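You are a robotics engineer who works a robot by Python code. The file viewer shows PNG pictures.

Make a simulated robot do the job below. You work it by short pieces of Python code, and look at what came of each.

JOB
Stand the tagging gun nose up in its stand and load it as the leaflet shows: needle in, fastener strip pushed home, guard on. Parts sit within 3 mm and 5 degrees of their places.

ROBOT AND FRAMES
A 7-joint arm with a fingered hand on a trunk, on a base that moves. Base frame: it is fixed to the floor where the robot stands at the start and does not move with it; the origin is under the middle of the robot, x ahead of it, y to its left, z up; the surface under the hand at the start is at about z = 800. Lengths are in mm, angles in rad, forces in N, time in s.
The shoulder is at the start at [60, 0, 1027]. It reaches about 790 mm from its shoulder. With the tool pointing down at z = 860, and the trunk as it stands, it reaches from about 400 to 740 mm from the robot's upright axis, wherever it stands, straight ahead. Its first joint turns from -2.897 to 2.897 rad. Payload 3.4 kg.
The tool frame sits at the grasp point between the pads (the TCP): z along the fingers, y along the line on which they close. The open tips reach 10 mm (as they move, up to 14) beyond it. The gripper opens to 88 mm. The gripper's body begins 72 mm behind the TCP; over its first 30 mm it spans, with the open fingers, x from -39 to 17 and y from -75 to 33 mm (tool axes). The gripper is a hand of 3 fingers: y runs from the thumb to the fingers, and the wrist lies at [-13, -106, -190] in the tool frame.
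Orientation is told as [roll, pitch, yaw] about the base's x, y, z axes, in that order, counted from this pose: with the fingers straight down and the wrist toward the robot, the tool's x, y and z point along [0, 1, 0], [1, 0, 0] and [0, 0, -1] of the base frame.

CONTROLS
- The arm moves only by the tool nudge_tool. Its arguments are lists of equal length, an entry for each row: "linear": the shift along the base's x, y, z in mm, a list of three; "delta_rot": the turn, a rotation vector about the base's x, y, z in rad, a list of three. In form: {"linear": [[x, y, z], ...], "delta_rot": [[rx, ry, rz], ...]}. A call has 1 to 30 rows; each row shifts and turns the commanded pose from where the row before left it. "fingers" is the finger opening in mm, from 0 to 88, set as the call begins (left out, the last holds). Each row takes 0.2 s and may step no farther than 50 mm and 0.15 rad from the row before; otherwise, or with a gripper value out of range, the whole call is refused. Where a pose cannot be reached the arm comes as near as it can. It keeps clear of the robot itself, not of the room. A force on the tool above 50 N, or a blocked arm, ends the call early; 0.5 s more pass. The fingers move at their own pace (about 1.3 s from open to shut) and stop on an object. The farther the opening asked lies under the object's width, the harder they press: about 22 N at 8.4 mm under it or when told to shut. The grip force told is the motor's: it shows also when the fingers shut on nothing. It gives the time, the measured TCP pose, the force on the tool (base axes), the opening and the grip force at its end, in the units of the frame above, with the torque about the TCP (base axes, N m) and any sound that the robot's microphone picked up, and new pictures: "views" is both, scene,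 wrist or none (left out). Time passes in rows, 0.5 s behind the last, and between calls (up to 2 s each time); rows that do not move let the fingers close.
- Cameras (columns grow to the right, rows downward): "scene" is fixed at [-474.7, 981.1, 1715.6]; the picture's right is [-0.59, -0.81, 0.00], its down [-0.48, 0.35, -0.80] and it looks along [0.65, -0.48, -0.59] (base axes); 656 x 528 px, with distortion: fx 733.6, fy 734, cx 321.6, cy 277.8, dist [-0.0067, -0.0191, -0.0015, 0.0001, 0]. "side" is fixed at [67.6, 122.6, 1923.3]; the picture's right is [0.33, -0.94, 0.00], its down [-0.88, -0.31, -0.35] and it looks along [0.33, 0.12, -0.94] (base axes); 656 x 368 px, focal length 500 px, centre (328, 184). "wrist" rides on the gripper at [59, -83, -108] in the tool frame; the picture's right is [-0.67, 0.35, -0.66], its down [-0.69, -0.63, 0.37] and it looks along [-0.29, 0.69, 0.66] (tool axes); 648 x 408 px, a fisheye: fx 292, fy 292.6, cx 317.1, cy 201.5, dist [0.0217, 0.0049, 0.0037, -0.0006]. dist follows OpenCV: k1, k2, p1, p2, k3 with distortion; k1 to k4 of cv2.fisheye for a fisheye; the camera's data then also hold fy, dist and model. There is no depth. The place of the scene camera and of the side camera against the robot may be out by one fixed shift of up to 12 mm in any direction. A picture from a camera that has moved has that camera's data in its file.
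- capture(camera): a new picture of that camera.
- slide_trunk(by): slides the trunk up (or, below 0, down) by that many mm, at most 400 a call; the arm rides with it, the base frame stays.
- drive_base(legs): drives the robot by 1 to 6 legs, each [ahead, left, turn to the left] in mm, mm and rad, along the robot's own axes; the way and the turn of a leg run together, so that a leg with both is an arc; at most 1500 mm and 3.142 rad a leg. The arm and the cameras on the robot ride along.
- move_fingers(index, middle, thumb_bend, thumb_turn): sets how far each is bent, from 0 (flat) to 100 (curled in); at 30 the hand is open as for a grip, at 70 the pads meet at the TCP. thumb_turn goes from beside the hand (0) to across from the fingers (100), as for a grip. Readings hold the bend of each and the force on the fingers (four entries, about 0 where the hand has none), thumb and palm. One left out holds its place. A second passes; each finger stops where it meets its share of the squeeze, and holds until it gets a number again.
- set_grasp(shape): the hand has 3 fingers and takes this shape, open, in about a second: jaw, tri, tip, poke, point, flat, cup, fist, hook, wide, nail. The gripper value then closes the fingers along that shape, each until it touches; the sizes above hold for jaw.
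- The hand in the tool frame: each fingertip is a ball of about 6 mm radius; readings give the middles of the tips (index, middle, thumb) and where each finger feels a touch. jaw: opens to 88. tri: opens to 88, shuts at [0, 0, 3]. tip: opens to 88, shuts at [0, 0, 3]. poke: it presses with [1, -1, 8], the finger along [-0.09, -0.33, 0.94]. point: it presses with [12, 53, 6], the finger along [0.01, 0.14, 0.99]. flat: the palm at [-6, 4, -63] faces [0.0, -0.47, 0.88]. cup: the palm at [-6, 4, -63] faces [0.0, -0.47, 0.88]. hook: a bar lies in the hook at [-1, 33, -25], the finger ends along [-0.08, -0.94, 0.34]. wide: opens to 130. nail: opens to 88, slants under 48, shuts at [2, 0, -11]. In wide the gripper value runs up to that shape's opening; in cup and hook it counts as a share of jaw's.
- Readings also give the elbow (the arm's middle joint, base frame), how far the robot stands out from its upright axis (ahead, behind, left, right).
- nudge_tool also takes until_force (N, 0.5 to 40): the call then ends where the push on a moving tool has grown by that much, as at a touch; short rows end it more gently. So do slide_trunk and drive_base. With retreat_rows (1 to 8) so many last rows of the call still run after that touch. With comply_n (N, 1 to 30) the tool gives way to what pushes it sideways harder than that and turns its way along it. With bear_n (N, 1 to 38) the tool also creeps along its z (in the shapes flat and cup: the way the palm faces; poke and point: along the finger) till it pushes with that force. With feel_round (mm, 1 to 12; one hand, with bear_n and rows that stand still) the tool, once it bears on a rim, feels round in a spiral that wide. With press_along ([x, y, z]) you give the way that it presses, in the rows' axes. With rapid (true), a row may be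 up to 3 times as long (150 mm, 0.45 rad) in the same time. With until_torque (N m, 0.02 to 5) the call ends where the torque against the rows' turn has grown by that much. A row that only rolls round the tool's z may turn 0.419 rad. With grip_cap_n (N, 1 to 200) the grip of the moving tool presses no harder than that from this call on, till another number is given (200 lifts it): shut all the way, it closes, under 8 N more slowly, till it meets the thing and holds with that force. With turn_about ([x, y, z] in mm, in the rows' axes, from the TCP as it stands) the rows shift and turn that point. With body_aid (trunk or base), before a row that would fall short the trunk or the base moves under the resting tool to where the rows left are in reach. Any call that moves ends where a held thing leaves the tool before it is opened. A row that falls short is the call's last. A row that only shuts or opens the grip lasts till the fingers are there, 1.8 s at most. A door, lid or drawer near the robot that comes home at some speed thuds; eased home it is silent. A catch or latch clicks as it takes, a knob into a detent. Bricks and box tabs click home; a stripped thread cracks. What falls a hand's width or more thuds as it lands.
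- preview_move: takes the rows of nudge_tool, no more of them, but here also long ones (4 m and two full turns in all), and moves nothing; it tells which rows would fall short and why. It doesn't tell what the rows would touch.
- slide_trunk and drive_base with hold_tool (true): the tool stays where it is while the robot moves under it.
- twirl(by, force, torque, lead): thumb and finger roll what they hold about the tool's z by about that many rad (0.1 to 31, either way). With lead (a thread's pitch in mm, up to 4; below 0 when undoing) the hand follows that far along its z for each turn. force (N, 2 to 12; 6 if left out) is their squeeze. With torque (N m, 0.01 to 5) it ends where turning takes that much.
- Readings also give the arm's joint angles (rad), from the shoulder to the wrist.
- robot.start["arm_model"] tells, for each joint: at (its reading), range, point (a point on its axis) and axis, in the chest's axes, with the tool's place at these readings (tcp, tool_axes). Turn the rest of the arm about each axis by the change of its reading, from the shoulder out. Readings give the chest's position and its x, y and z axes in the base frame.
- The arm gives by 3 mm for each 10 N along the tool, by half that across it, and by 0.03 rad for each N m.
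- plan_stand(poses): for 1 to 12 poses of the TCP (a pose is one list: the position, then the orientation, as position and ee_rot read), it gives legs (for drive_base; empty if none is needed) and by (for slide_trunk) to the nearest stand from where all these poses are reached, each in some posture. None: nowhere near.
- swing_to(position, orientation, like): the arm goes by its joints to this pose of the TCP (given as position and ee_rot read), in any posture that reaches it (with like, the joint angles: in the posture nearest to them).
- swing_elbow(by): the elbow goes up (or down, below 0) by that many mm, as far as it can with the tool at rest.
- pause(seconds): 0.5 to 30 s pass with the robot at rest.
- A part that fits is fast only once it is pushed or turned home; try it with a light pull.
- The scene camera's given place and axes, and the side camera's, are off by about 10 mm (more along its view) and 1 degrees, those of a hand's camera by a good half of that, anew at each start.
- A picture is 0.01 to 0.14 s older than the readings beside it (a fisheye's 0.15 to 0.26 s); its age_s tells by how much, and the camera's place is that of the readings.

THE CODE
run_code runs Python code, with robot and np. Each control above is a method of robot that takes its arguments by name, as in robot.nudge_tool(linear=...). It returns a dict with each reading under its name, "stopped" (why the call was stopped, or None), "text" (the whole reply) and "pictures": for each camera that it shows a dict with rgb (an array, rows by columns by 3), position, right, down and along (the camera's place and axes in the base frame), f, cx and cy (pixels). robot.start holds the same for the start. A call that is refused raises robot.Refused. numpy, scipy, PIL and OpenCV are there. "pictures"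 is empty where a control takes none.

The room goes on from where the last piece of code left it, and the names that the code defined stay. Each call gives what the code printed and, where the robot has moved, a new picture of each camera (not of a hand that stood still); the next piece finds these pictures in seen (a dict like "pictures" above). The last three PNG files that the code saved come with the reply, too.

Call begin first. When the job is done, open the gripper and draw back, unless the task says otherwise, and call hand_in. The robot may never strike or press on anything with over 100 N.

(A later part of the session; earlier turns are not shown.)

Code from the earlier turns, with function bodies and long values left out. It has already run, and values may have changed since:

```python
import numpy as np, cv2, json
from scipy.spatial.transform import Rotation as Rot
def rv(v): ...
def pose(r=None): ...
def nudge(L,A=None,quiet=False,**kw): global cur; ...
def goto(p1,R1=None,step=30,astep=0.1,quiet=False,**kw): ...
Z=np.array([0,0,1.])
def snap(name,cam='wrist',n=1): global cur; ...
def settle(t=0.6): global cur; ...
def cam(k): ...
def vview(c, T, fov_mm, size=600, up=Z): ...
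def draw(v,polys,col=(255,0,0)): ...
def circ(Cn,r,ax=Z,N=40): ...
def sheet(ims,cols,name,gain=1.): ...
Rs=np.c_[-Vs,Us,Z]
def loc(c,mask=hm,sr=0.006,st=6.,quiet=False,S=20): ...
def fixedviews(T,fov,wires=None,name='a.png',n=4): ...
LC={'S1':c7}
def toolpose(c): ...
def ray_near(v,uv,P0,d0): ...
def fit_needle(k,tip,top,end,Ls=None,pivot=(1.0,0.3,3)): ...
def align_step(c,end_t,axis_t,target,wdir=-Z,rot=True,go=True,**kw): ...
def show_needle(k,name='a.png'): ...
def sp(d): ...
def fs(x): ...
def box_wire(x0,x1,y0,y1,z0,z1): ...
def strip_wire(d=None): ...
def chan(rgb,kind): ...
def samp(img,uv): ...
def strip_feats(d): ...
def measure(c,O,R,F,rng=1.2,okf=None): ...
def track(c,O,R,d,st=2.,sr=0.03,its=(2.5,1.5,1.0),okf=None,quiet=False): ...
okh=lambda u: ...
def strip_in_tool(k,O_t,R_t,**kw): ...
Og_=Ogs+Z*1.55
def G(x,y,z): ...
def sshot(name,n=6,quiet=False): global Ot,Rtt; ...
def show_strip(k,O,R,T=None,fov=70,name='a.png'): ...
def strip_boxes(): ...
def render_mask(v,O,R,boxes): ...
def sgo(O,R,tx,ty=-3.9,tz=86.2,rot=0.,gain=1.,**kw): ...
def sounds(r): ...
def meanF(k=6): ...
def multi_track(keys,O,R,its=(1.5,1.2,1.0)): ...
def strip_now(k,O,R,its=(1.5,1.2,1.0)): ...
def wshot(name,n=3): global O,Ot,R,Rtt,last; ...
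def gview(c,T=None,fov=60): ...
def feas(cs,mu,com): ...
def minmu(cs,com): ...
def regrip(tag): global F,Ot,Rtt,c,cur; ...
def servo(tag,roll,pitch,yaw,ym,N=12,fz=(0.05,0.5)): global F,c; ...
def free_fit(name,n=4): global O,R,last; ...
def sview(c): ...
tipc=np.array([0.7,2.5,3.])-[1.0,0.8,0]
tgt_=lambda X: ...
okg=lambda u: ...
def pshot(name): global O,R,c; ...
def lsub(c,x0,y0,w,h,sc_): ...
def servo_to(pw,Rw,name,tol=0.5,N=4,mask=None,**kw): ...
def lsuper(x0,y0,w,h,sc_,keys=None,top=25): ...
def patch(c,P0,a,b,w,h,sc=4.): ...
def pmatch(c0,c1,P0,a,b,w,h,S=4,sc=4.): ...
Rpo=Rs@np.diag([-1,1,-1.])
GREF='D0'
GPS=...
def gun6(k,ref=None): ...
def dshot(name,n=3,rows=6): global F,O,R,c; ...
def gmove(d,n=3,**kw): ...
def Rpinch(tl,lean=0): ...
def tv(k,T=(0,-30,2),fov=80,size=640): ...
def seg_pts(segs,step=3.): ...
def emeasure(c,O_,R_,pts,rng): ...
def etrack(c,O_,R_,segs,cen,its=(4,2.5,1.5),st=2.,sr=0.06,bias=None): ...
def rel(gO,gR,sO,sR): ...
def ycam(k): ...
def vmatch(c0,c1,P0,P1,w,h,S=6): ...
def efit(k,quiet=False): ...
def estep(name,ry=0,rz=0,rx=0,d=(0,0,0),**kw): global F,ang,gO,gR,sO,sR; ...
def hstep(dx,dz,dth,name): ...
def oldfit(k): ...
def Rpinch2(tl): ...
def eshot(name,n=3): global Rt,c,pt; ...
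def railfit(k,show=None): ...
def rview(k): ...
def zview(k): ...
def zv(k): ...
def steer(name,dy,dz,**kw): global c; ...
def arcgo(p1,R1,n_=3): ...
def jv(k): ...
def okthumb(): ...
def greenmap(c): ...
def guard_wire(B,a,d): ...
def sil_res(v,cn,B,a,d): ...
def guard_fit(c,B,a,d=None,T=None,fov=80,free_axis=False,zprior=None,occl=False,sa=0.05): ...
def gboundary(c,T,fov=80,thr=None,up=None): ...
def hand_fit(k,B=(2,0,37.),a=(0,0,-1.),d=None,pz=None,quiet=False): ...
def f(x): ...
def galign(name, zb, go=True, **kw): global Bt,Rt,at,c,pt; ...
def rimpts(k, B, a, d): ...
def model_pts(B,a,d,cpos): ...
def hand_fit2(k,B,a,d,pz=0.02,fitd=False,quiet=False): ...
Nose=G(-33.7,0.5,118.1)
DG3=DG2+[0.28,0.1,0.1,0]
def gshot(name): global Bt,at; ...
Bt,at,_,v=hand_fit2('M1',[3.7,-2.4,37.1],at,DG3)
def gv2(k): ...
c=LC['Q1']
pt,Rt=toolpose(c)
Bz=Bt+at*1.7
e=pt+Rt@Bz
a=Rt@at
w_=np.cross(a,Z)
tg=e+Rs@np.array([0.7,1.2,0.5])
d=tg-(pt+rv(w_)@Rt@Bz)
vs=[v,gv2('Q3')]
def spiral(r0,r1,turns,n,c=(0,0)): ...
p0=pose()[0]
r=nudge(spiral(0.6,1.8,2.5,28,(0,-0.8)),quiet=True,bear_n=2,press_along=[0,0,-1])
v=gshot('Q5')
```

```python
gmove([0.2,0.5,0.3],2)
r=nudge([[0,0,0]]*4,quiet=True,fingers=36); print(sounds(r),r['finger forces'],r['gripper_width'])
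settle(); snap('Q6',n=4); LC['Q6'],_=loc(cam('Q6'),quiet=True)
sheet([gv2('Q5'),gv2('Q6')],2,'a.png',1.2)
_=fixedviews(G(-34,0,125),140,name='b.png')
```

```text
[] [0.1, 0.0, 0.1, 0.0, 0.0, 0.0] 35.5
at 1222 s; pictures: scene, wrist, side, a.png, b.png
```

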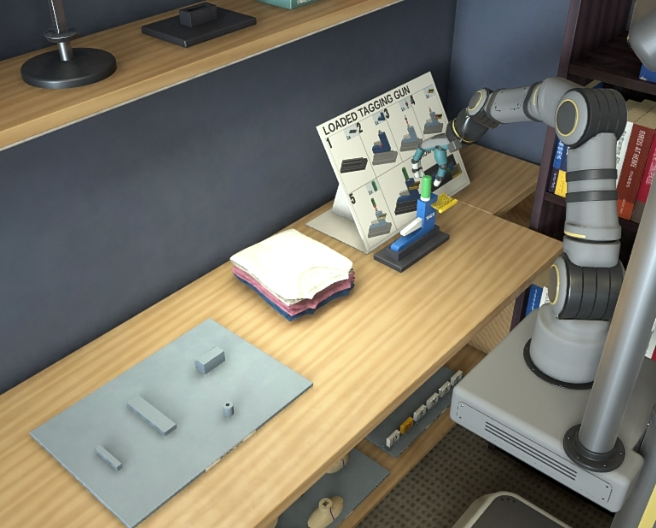

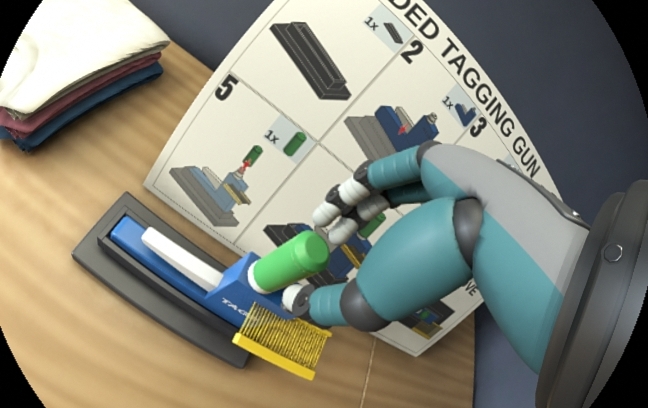

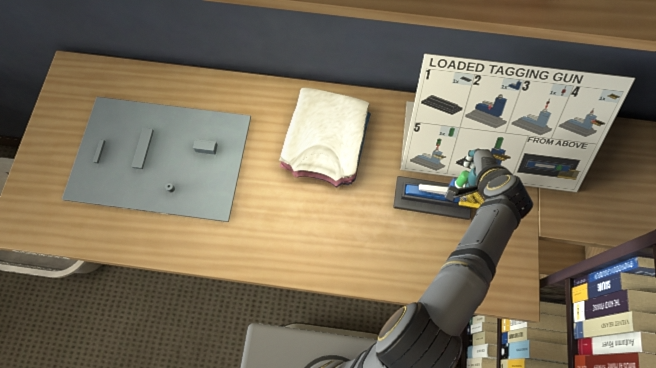

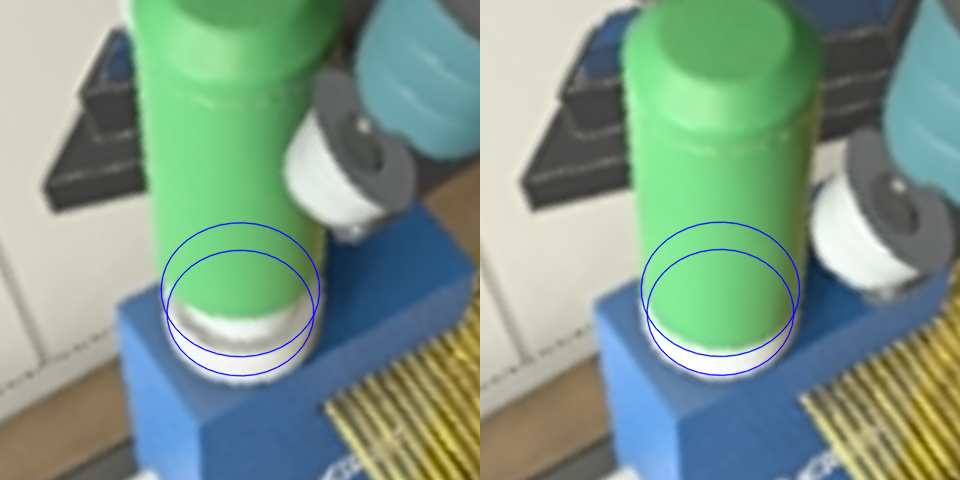

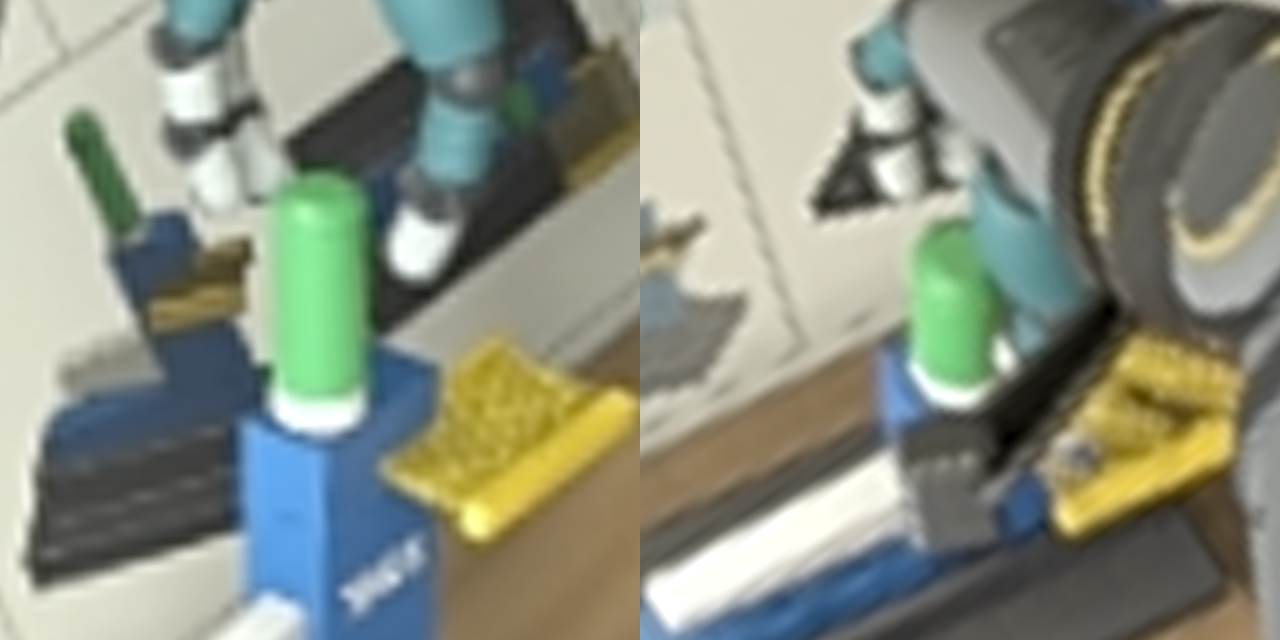

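```python
gmove([0,0,50],5)
goto(G(-33.7,0.5,210),Rpo,step=10,astep=0.05,quiet=True)
cur=robot.set_grasp(shape='poke'); print(cur['fingertips'])
tp=lambda P: P-Rpo@tipc
goto(tp(G(-33.7,0.5,175)),Rpo,step=8,quiet=True)
c=servo_to(tp(G(-33.7,0.5,172)),Rpo,'Q7',tol=0.7,N=3)
v=vview(c,G(-34,0,140),110,640)
gw=guard_wire(G(-33.7,0.5,108),Z,DG3)
v2=dict(v,rgb=v['rgb'].copy()); draw(v2,gw)
sheet([v,v2],2,'a.png',1.1); print(cur['fingertips'])
```

```text
[[1.5, 1.0, 3.6], [-6.8, -2.4, -37.1], [11.3, 2.4, -30.3]]
 err [ 0.07  0.82 -3.18] [-0.23  0.02  0.23]
 err [ 0.29 -0.    1.23] [ 0.11  0.36 -0.25]
 err [ 0.53 -0.79 -0.39] [ 0.08 -0.34  0.25]
[[2.2, -0.3, 2.2], [-8.2, -3.0, -38.6], [4.3, -1.9, -34.6]]
at 1231 s; pictures: scene, wrist, side, a.png
```

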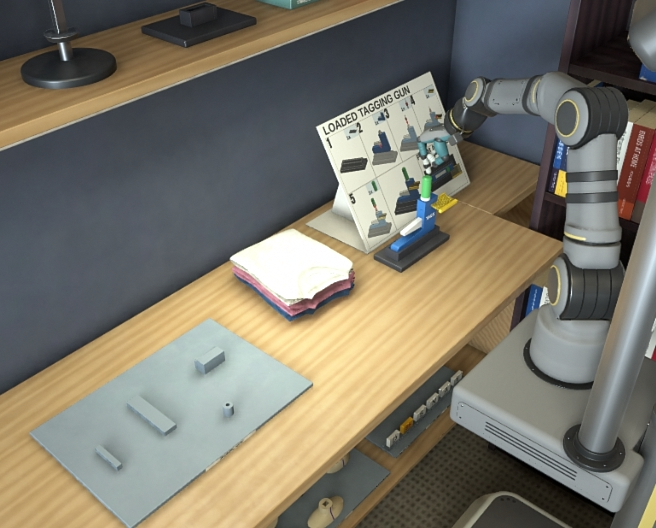

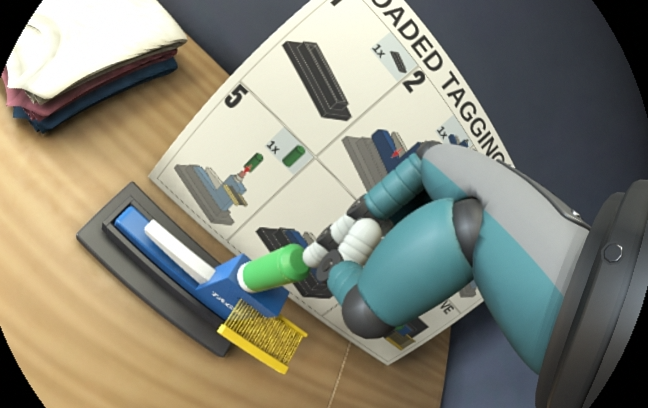

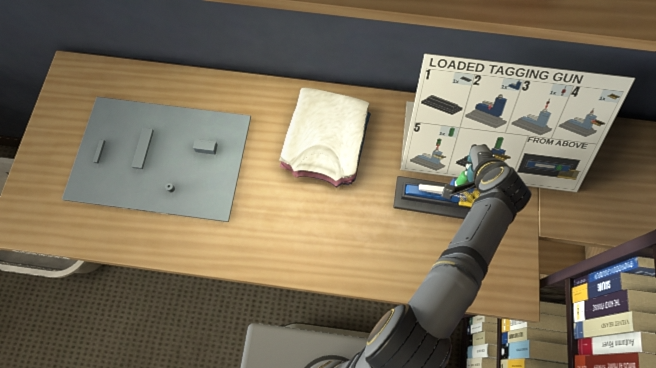

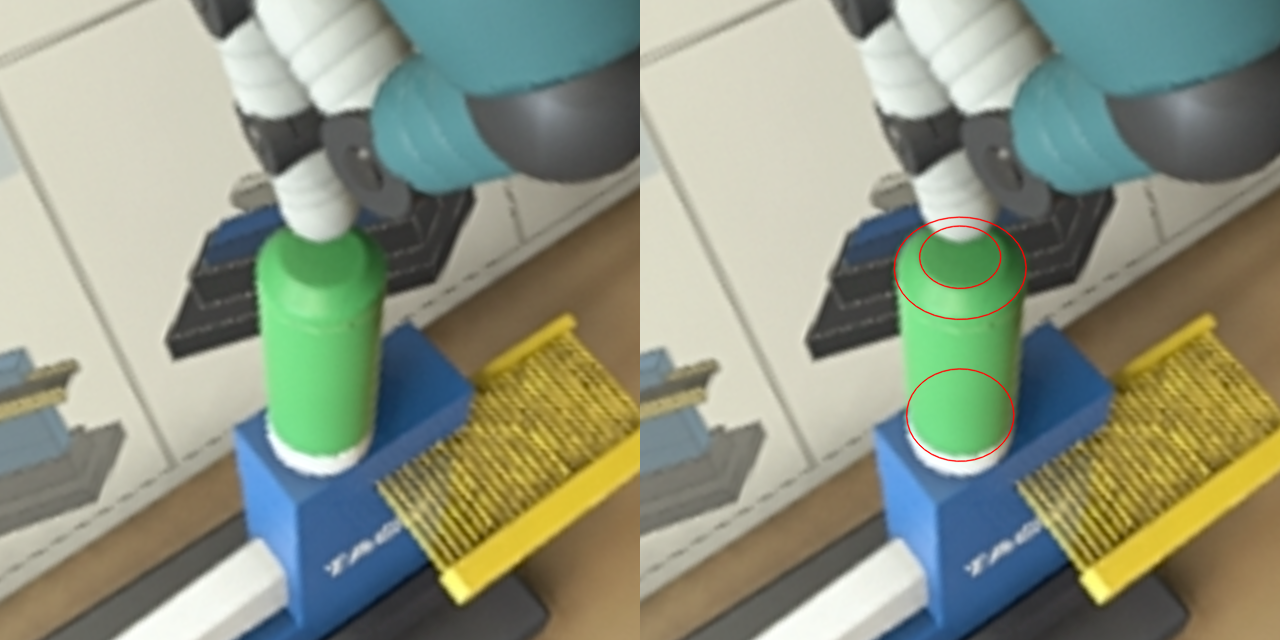

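```python
p0=pose()[0]
r=gmove([0,0,-16],16,until_force=2.5)
settle(); print('touch',Rs.T@(pose()[0]-p0),cur['ft_force'],cur['touch'] if 'touch' in cur else '')
vs=[]
def look(nm):
    snap(nm,n=3); LC[nm],_=loc(cam(nm),quiet=True); pt,Rt=toolpose(LC[nm]); print(nm,'tip',np.round(Rs.T@(pt+Rt@tipc-Og_),2),'F',np.round(Rs.T@np.array(cur['ft_force']),1))
    v=vview(LC[nm],G(-34,0,135),90,480); draw(v,[circ(Nose-Z*16,10.)],(0,0,255)); vs.append(v)
look('Q8')
for i in range(2):
    r=gmove([0,0,-4],8,until_force=4.0); settle(); look('Q9%d'%i)
sheet(vs,3,'a.png',1.0)
```

```text
t 1234.1 p [518.5, -21.2, 980.4] e [0.0, -0.004, 0.179] F [0.4, 0.6, 0.7] M [-0.01, 0.0, -0.02] w 0.0 g 0.0 stop stopped in row 12: the force on the tool changed by as much as was asked; the commanded pose now lies on the row's line, as far along as the tool got
touch [-1.04 -1.24 -5.9 ] [-0.4, -1.2, 2.1] [[4.2, 3.4, 9.1], None, None]
Q8 tip [-33.41   0.02 163.91] F [ 1.1 -0.6  2.1]
t 1236.3 p [518.8, -20.3, 979.8] e [0.0, -0.006, 0.179] F [-0.4, -0.4, 2.1] M [0.02, -0.04, 0.01] w 0.0 g 0.1 stop stopped in row 5: the force on the tool changed by as much as was asked; the commanded pose now lies on the row's line, as far along as the tool got
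Q90 tip [-34.18   0.23 164.16] F [-0.5 -0.9  1.9]
t 1238.9 p [519.6, -21.0, 981.2] e [0.002, -0.006, 0.179] F [0.0, 0.2, 1.1] M [0.01, -0.01, -0.03] w 0.0 g 0.0 stop stopped in row 8: the force on the tool changed by as much as was asked; the commanded pose now lies on the row's line, as far along as the tool got
Q91 tip [-33.53   0.23 164.63] F [-0.4  0.4  0.9]
at 1240 s; pictures: scene, wrist, side, a.png
```

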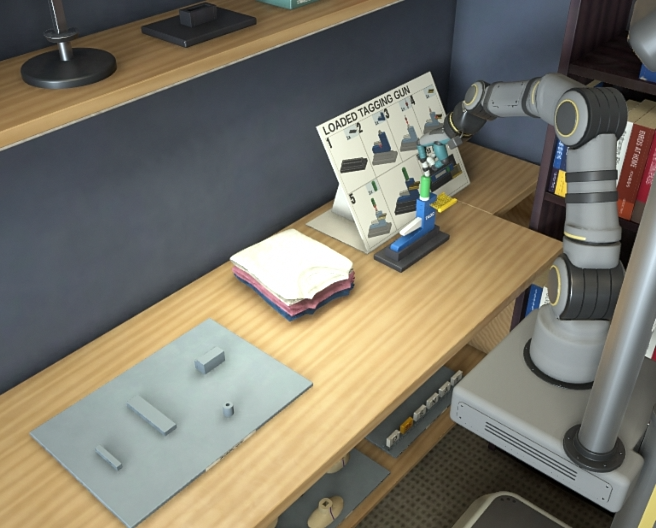

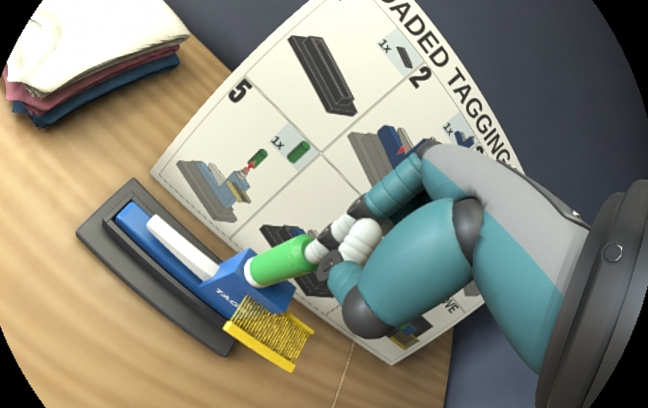

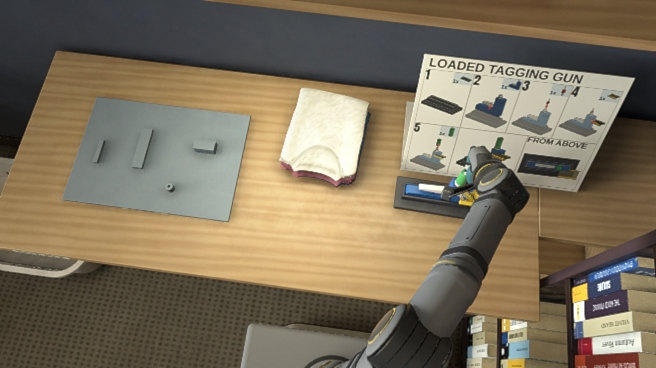

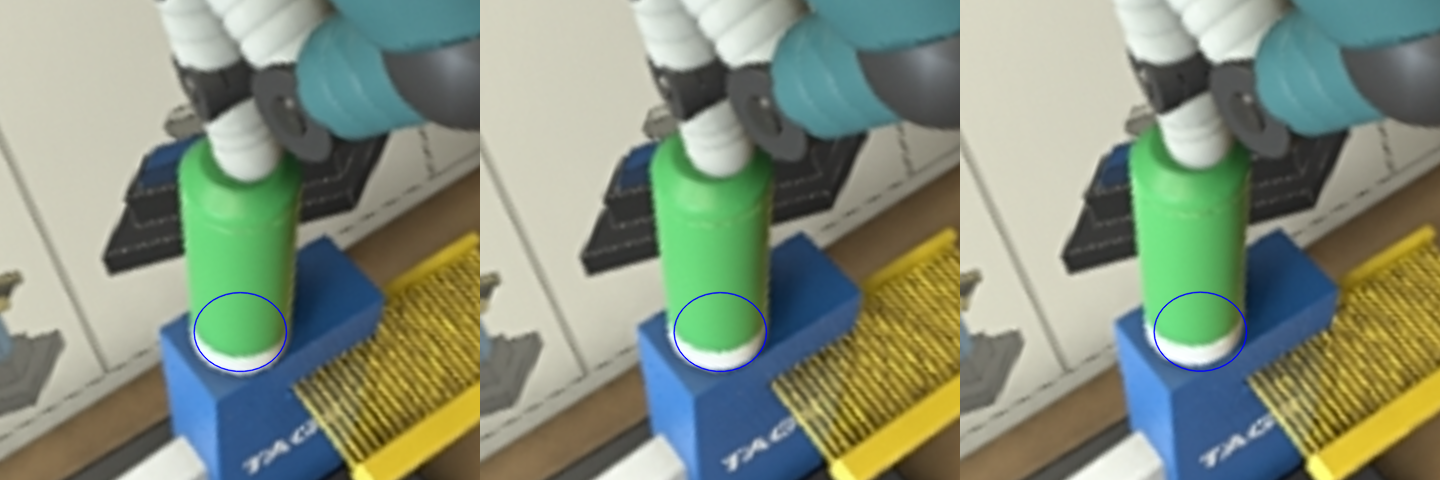

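```python
gmove([0,0,5],3); settle(1.0)
vs=[]; look('Q10')
c=servo_to(tp(G(-33.7,1.3,166.5)),Rpo,'Q11',tol=0.7,N=2)
settle(); look('Q12')
r=nudge([[0,0,0]]*10,quiet=True,bear_n=5,press_along=[0,0,-1]); print(r['stopped'],r['ft_force'],sounds(r),r['touch'])
look('Q13')
sheet(vs,3,'a.png',1.0)
```

```text
Q10 tip [-33.36   0.69 170.03] F [ 0.1  0.6 -0.9]
 err [-0.35  0.62 -3.46] [-0.27  0.03 -0.26]
 err [0.79 0.39 0.2 ] [ 0.25 -0.06  0.15]
Q12 tip [-33.73   1.35 166.18] F [ 0.3 -0.2  0.2]
None [-0.3, -1.2, 5.5] [] [[4.8, 2.7, 8.8], None, None]
Q13 tip [-34.22   0.99 163.97] F [ 1.1 -0.5  5.5]
at 1247 s; pictures: scene, wrist, side, a.png
```

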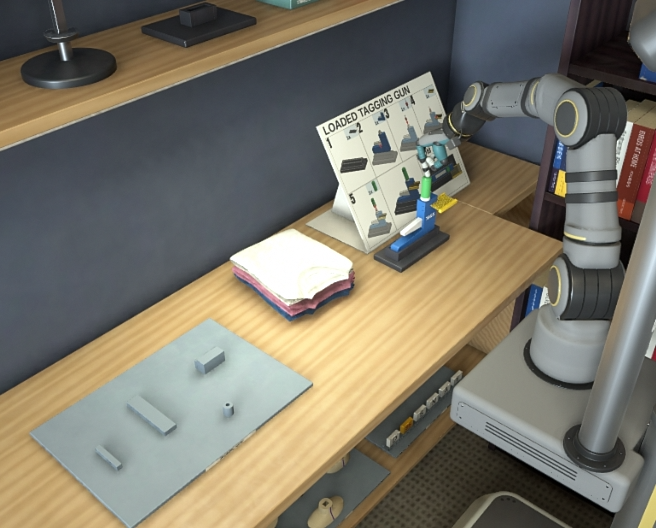

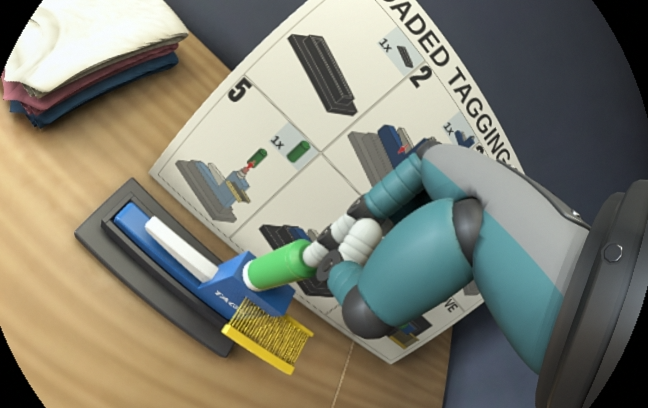

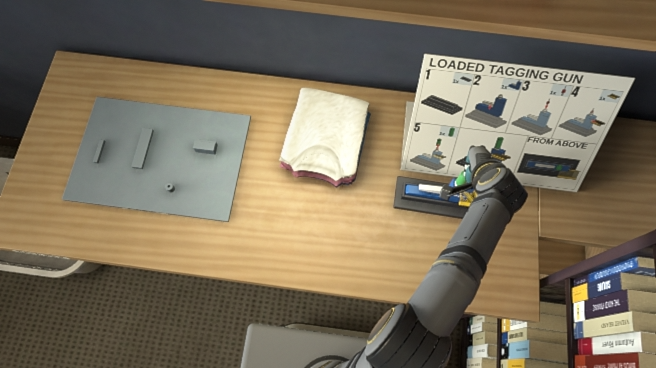

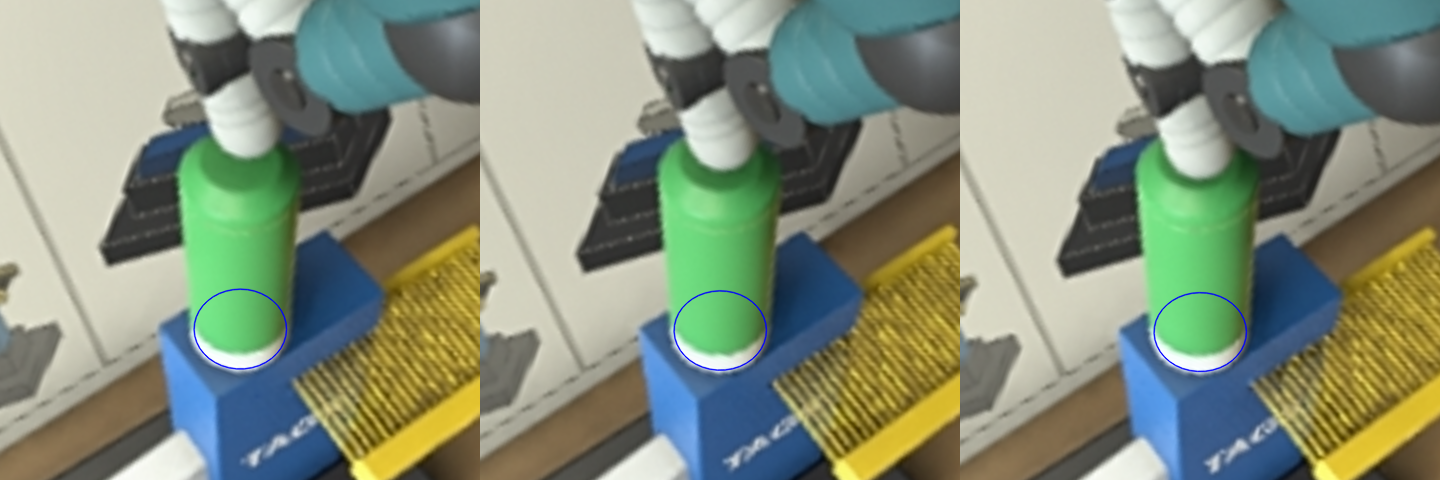

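```python
vs=[]
for F in (10,15):
    r=nudge([[0,0,0]]*8,quiet=True,bear_n=F,press_along=[0,0,-1]); print(r['stopped'],r['ft_force'],sounds(r),r['touch'])
    look('Q14_%d'%F)
    if np.linalg.norm(r['ft_force'][:2])>3: break
gmove([0,0,14],5); settle(1.0); look('Q15')
sheet(vs,3,'a.png',1.0)
```

```text
None [-0.5, 0.6, 10.7] ['heard: snap'] [[4.4, 3.0, 8.5], None, None]
Q14_10 tip [-33.82   1.04 163.87] F [-0.7 -0.4 10.7]
None [-0.4, 0.4, 15.8] [] [[4.1, 2.9, 9.4], None, None]
Q14_15 tip [-33.71   0.78 163.57] F [-0.5 -0.3 15.8]
Q15 tip [-34.62  -0.12 169.25] F [-0.  -0.1 -0.3]
at 1254 s; pictures: scene, wrist, side, a.png
```

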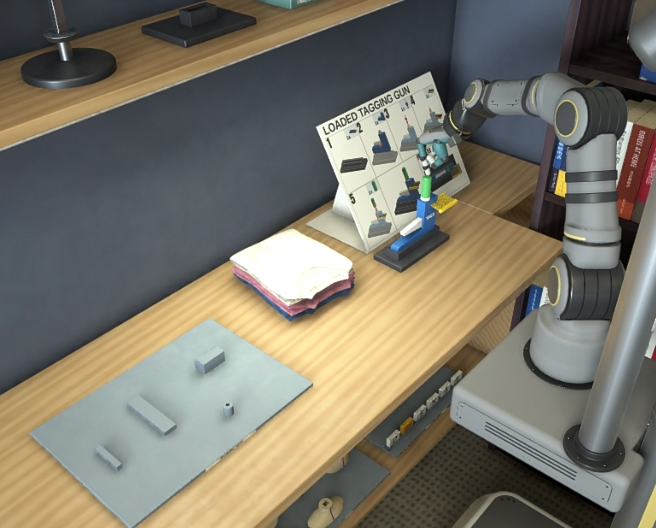

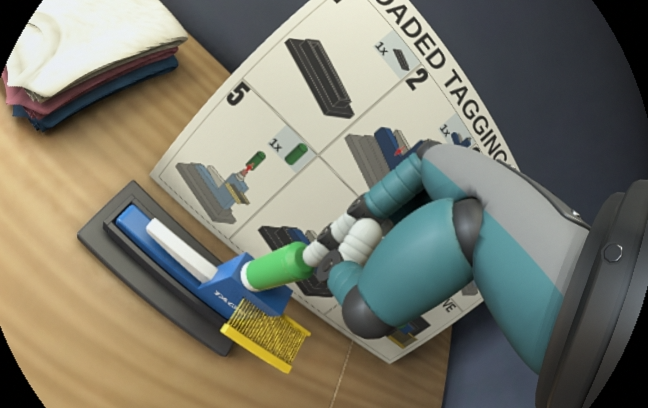

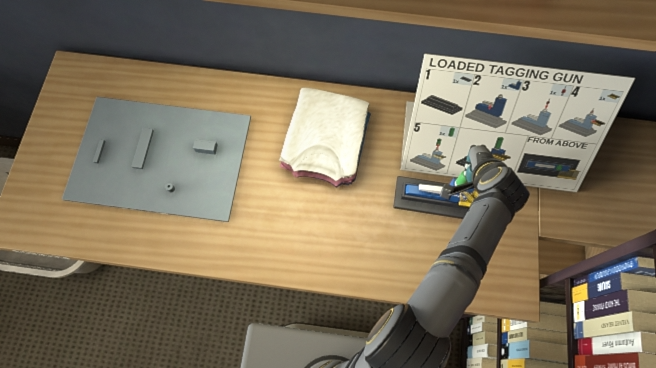

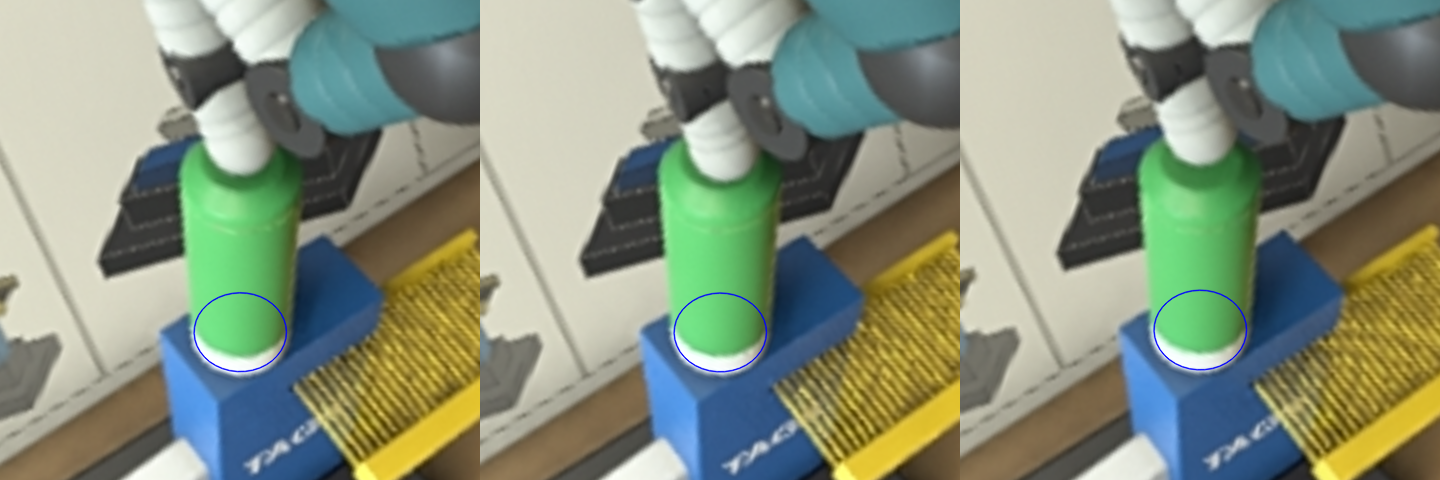

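```python
goto(G(-33.7,0.5,200),Rpo,step=10,quiet=True)
goto(G(60,-8,200),Rpo,step=20,quiet=True)
r=goto(G(60,-8,100),Rpo,step=15,quiet=True,until_force=4)
settle(1.0); out=dshot('K21')
```

```text
K21 F [-0.   0.2 -0.1] gun [ 0.8 -2.1] [-3.6 -0.9 -1. ] 5 | lead [-24.7   0.2  80.8] cen [  6.6 -16.3  82. ] rot [-3.1 -0.5  0.9] | tip [58.6 -5.3 97.8] []
at 1263 s; pictures: scene, wrist, side
```

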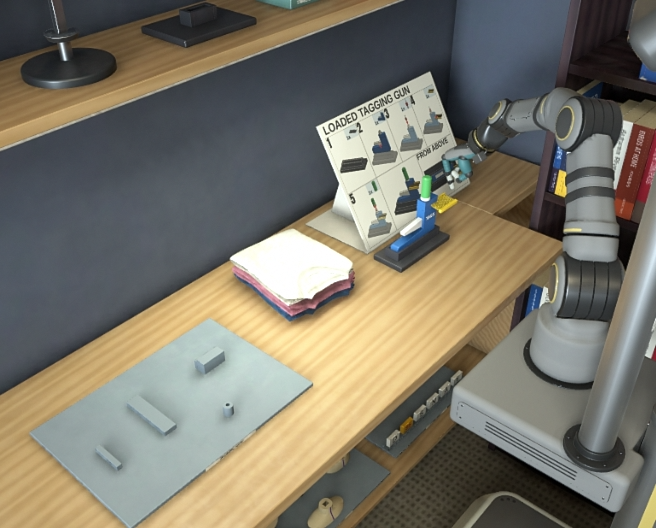

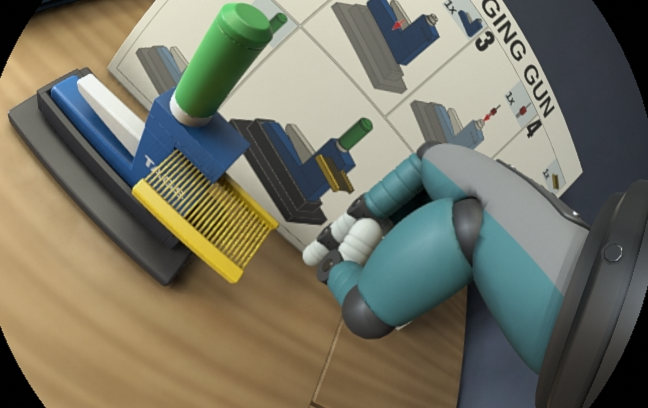

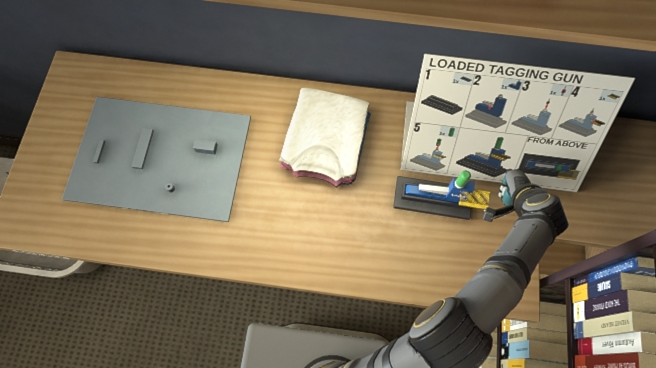

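```python
print(GPS,GREF)
for k in ['K20','K21']:
    pt,Rt=toolpose(LC[k]); print(k,np.round(Rs.T@(pt-Og_),2),np.round(np.degrees(Rot.from_matrix(Rs.T@Rt@Rpo.T@Rs).as_rotvec()),2))
    c_,d=loc(cam(k))
v0=vview(LC['K20'],G(-40,-10,80),200,700); v1=vview(LC['K21'],G(-40,-10,80),200,700)
sheet([v0,v1],2,'a.png',1.0)
for p_,ty,w,h in GPS:
    c0=LC['K20']; c1=LC['K21']; P0=Og_+Rs@np.array(p_,float)
    if ty=='f': a,b=Rs[:,0],-Rs[:,2]
    else:
        n_=P0-c0['position']; n_/=np.linalg.norm(n_); a=np.cross(n_,Z); a/=np.linalg.norm(a); b=np.cross(n_,a)
    d,m=pmatch(c0,c1,P0,a,b,w,h,S=7); print(p_,ty,np.round(d,2),round(m,3))
```

```text
[((-37.5, -11, 66), 'f', 12, 12), ((-32, 0, 125), 'v', 16, 20), ((-32, -5, 105), 'v', 22, 16), ((-133, -8, 27), 'v', 14, 14), ((-108, -4, 55), 'v', 16, 16), ((-45, -11, 101), 'v', 8, 8), ((-47, -11, 38), 'v', 12, 16)] D0
K20 [57.61 -6.97 99.36] [0.11 0.32 0.39]
loc n 38 med px 0.02 rot mrad [ 0.87 -1.23  0.98] shift [-0.67  0.05 -0.68] sd [0.08 0.26 0.26]
K21 [ 58.34  -6.98 100.85] [-0.17  0.33 -0.13]
loc n 35 med px 0.03 rot mrad [-0.35  0.09  1.15] shift [-0.82  0.81  0.23] sd [0.08 0.28 0.27]
(-37.5, -11, 66) f [-0.06  0.33] 0.99
(-32, 0, 125) v [nan nan] 0.556
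(-32, -5, 105) v [-0.17  0.4 ] 0.814
(-133, -8, 27) v [-0.06  0.01] 0.996
(-108, -4, 55) v [ 0.01 -0.15] 0.989
(-45, -11, 101) v [ 0.01 -0.7 ] 0.947
(-47, -11, 38) v [-0.19  0.01] 0.986
at 1263 s; pictures: a.png
```

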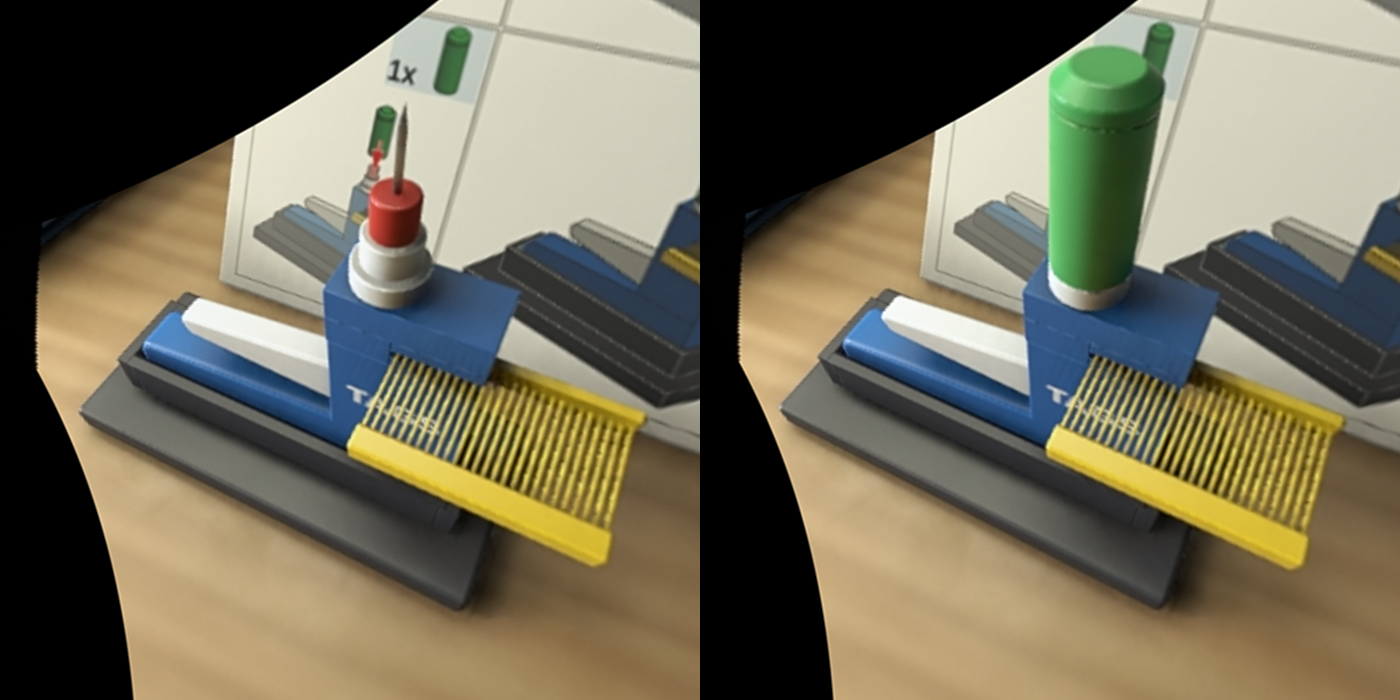

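```python
import cv2
def lab(v,t):
    im=np.ascontiguousarray(v['rgb']).astype(np.uint8); cv2.putText(im,t,(5,22),cv2.FONT_HERSHEY_SIMPLEX,0.7,(255,0,0),2); return dict(v,rgb=im)
ks=['D7','D8_3','D8_5','D9','F5','F7','F9','F10','H16','H18','H20','H21','H22','H23_1','H23_3','H24']
sheet([lab(vview(LC[k],G(-5,-15,88),130,380),k) for k in ks],4,'a.png',1.0)
ks=['W7_5','W8_2','W10_5','W10_15','W11_9','X0','X1_3','X4','Y2','Y5','Z2','Z4','B3_2','C5','C10','E3']
sheet([lab(vview(LC[k],G(-5,-15,88),130,380),k) for k in ks],4,'b.png',1.0)
```

```text
at 1263 s; pictures: a.png, b.png
```

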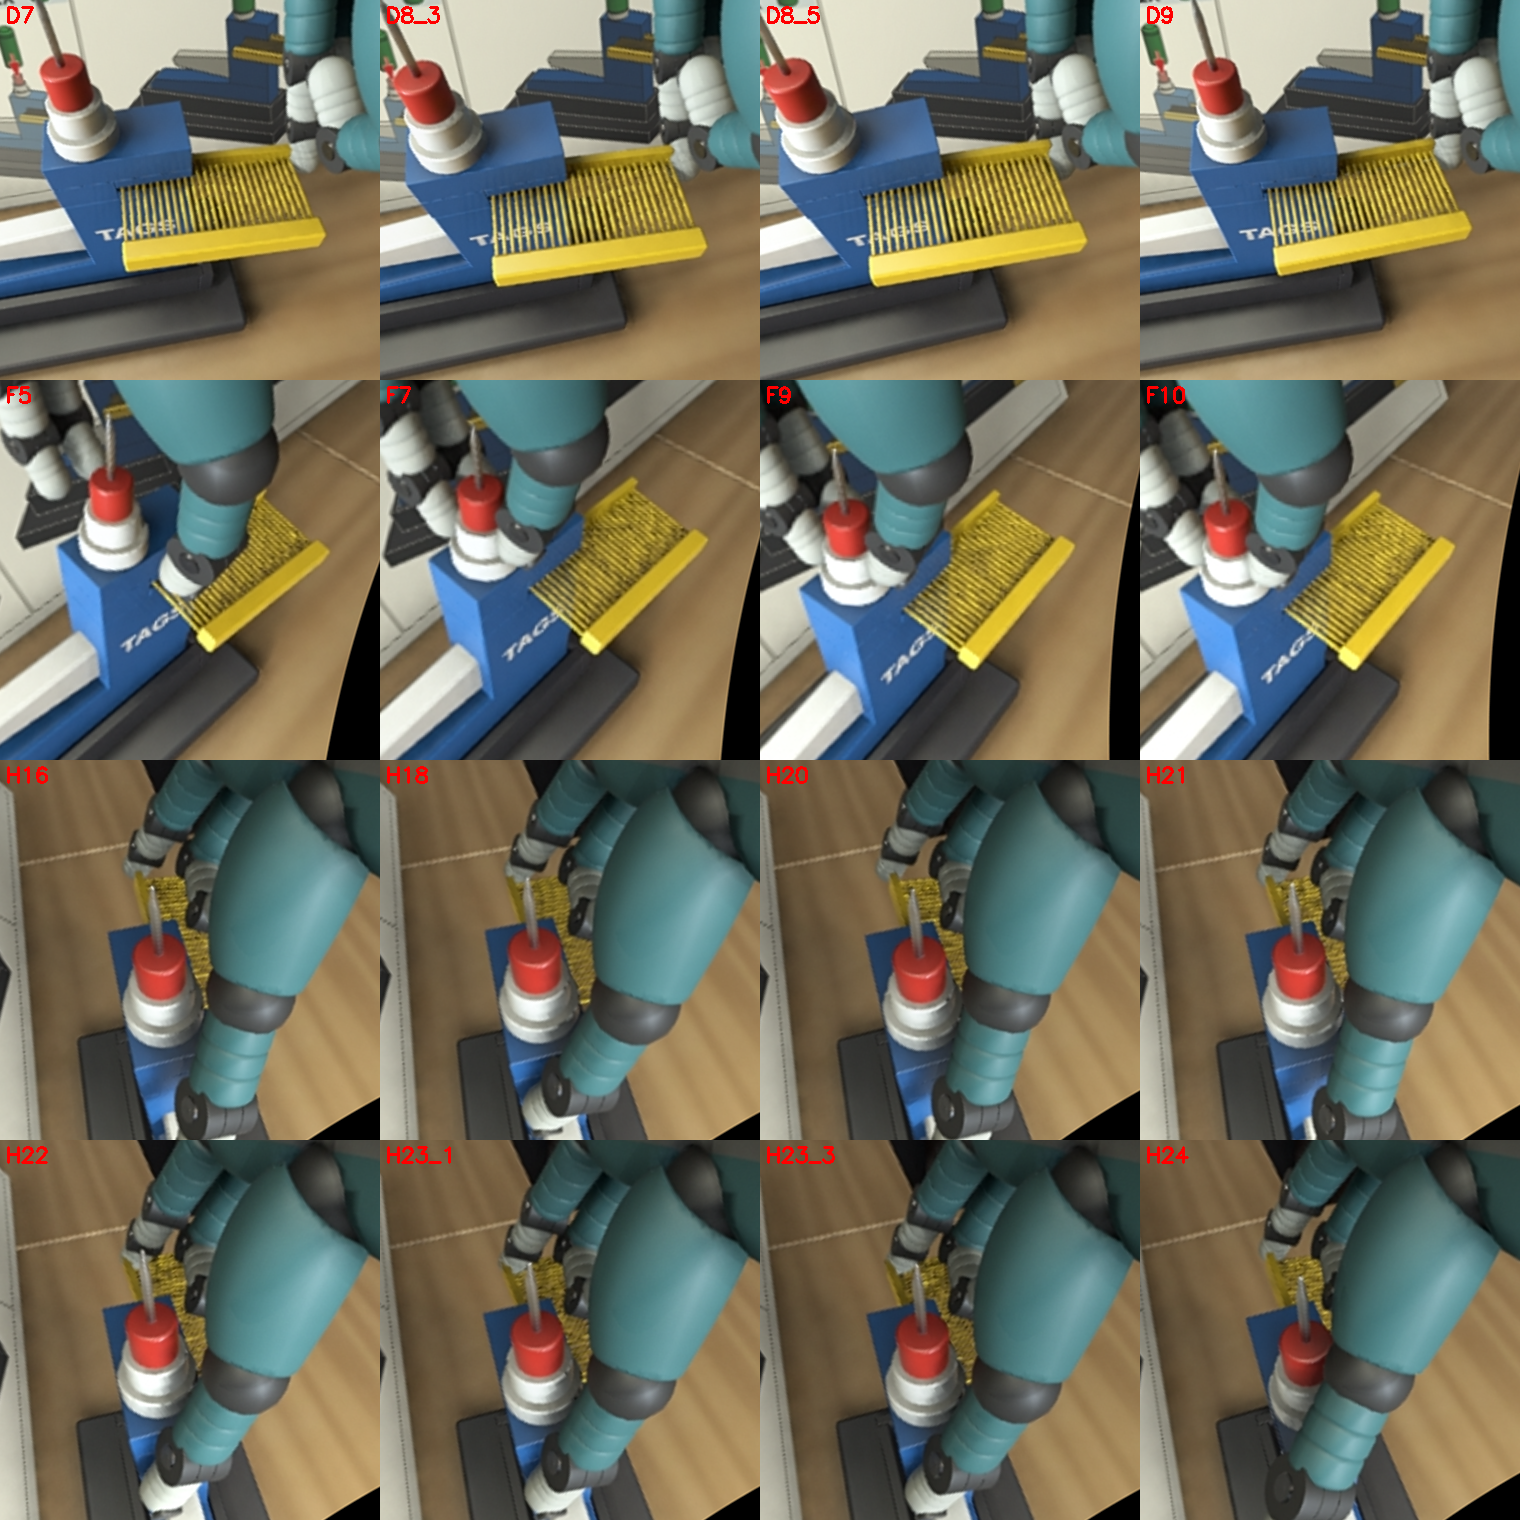

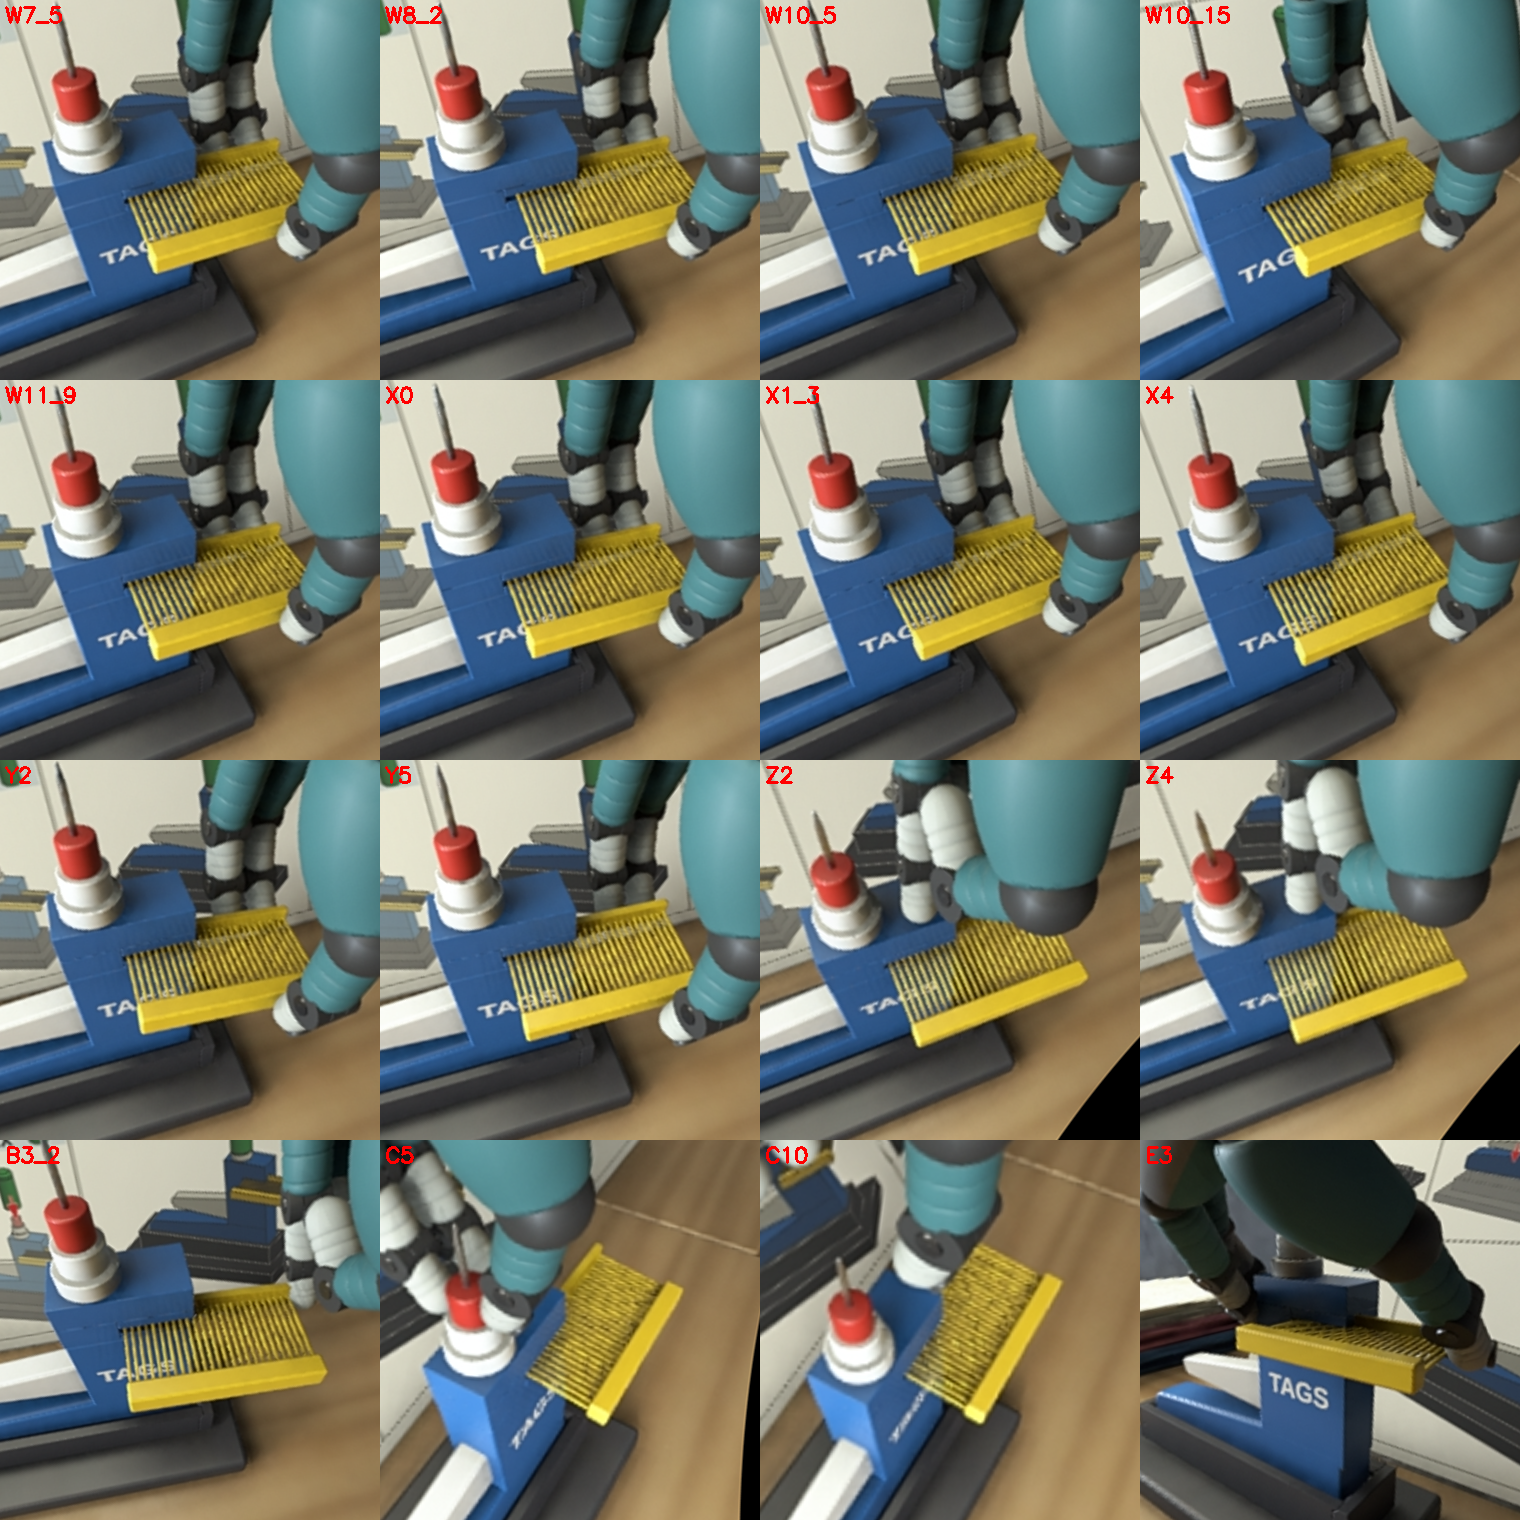

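```python
ks=['E0','E1','E2','E3']
sheet([lab(vview(LC[k],G(-5,-15,86),130,720),k) for k in ks],2,'a.png',1.0)
ks=['H15','H19','H21','H22','H23_0','H23_3']
sheet([lab(vview(LC[k],G(10,-12,86),70,500),k) for k in ks],3,'b.png',1.0)
```

```text
at 1263 s; pictures: a.png, b.png
```

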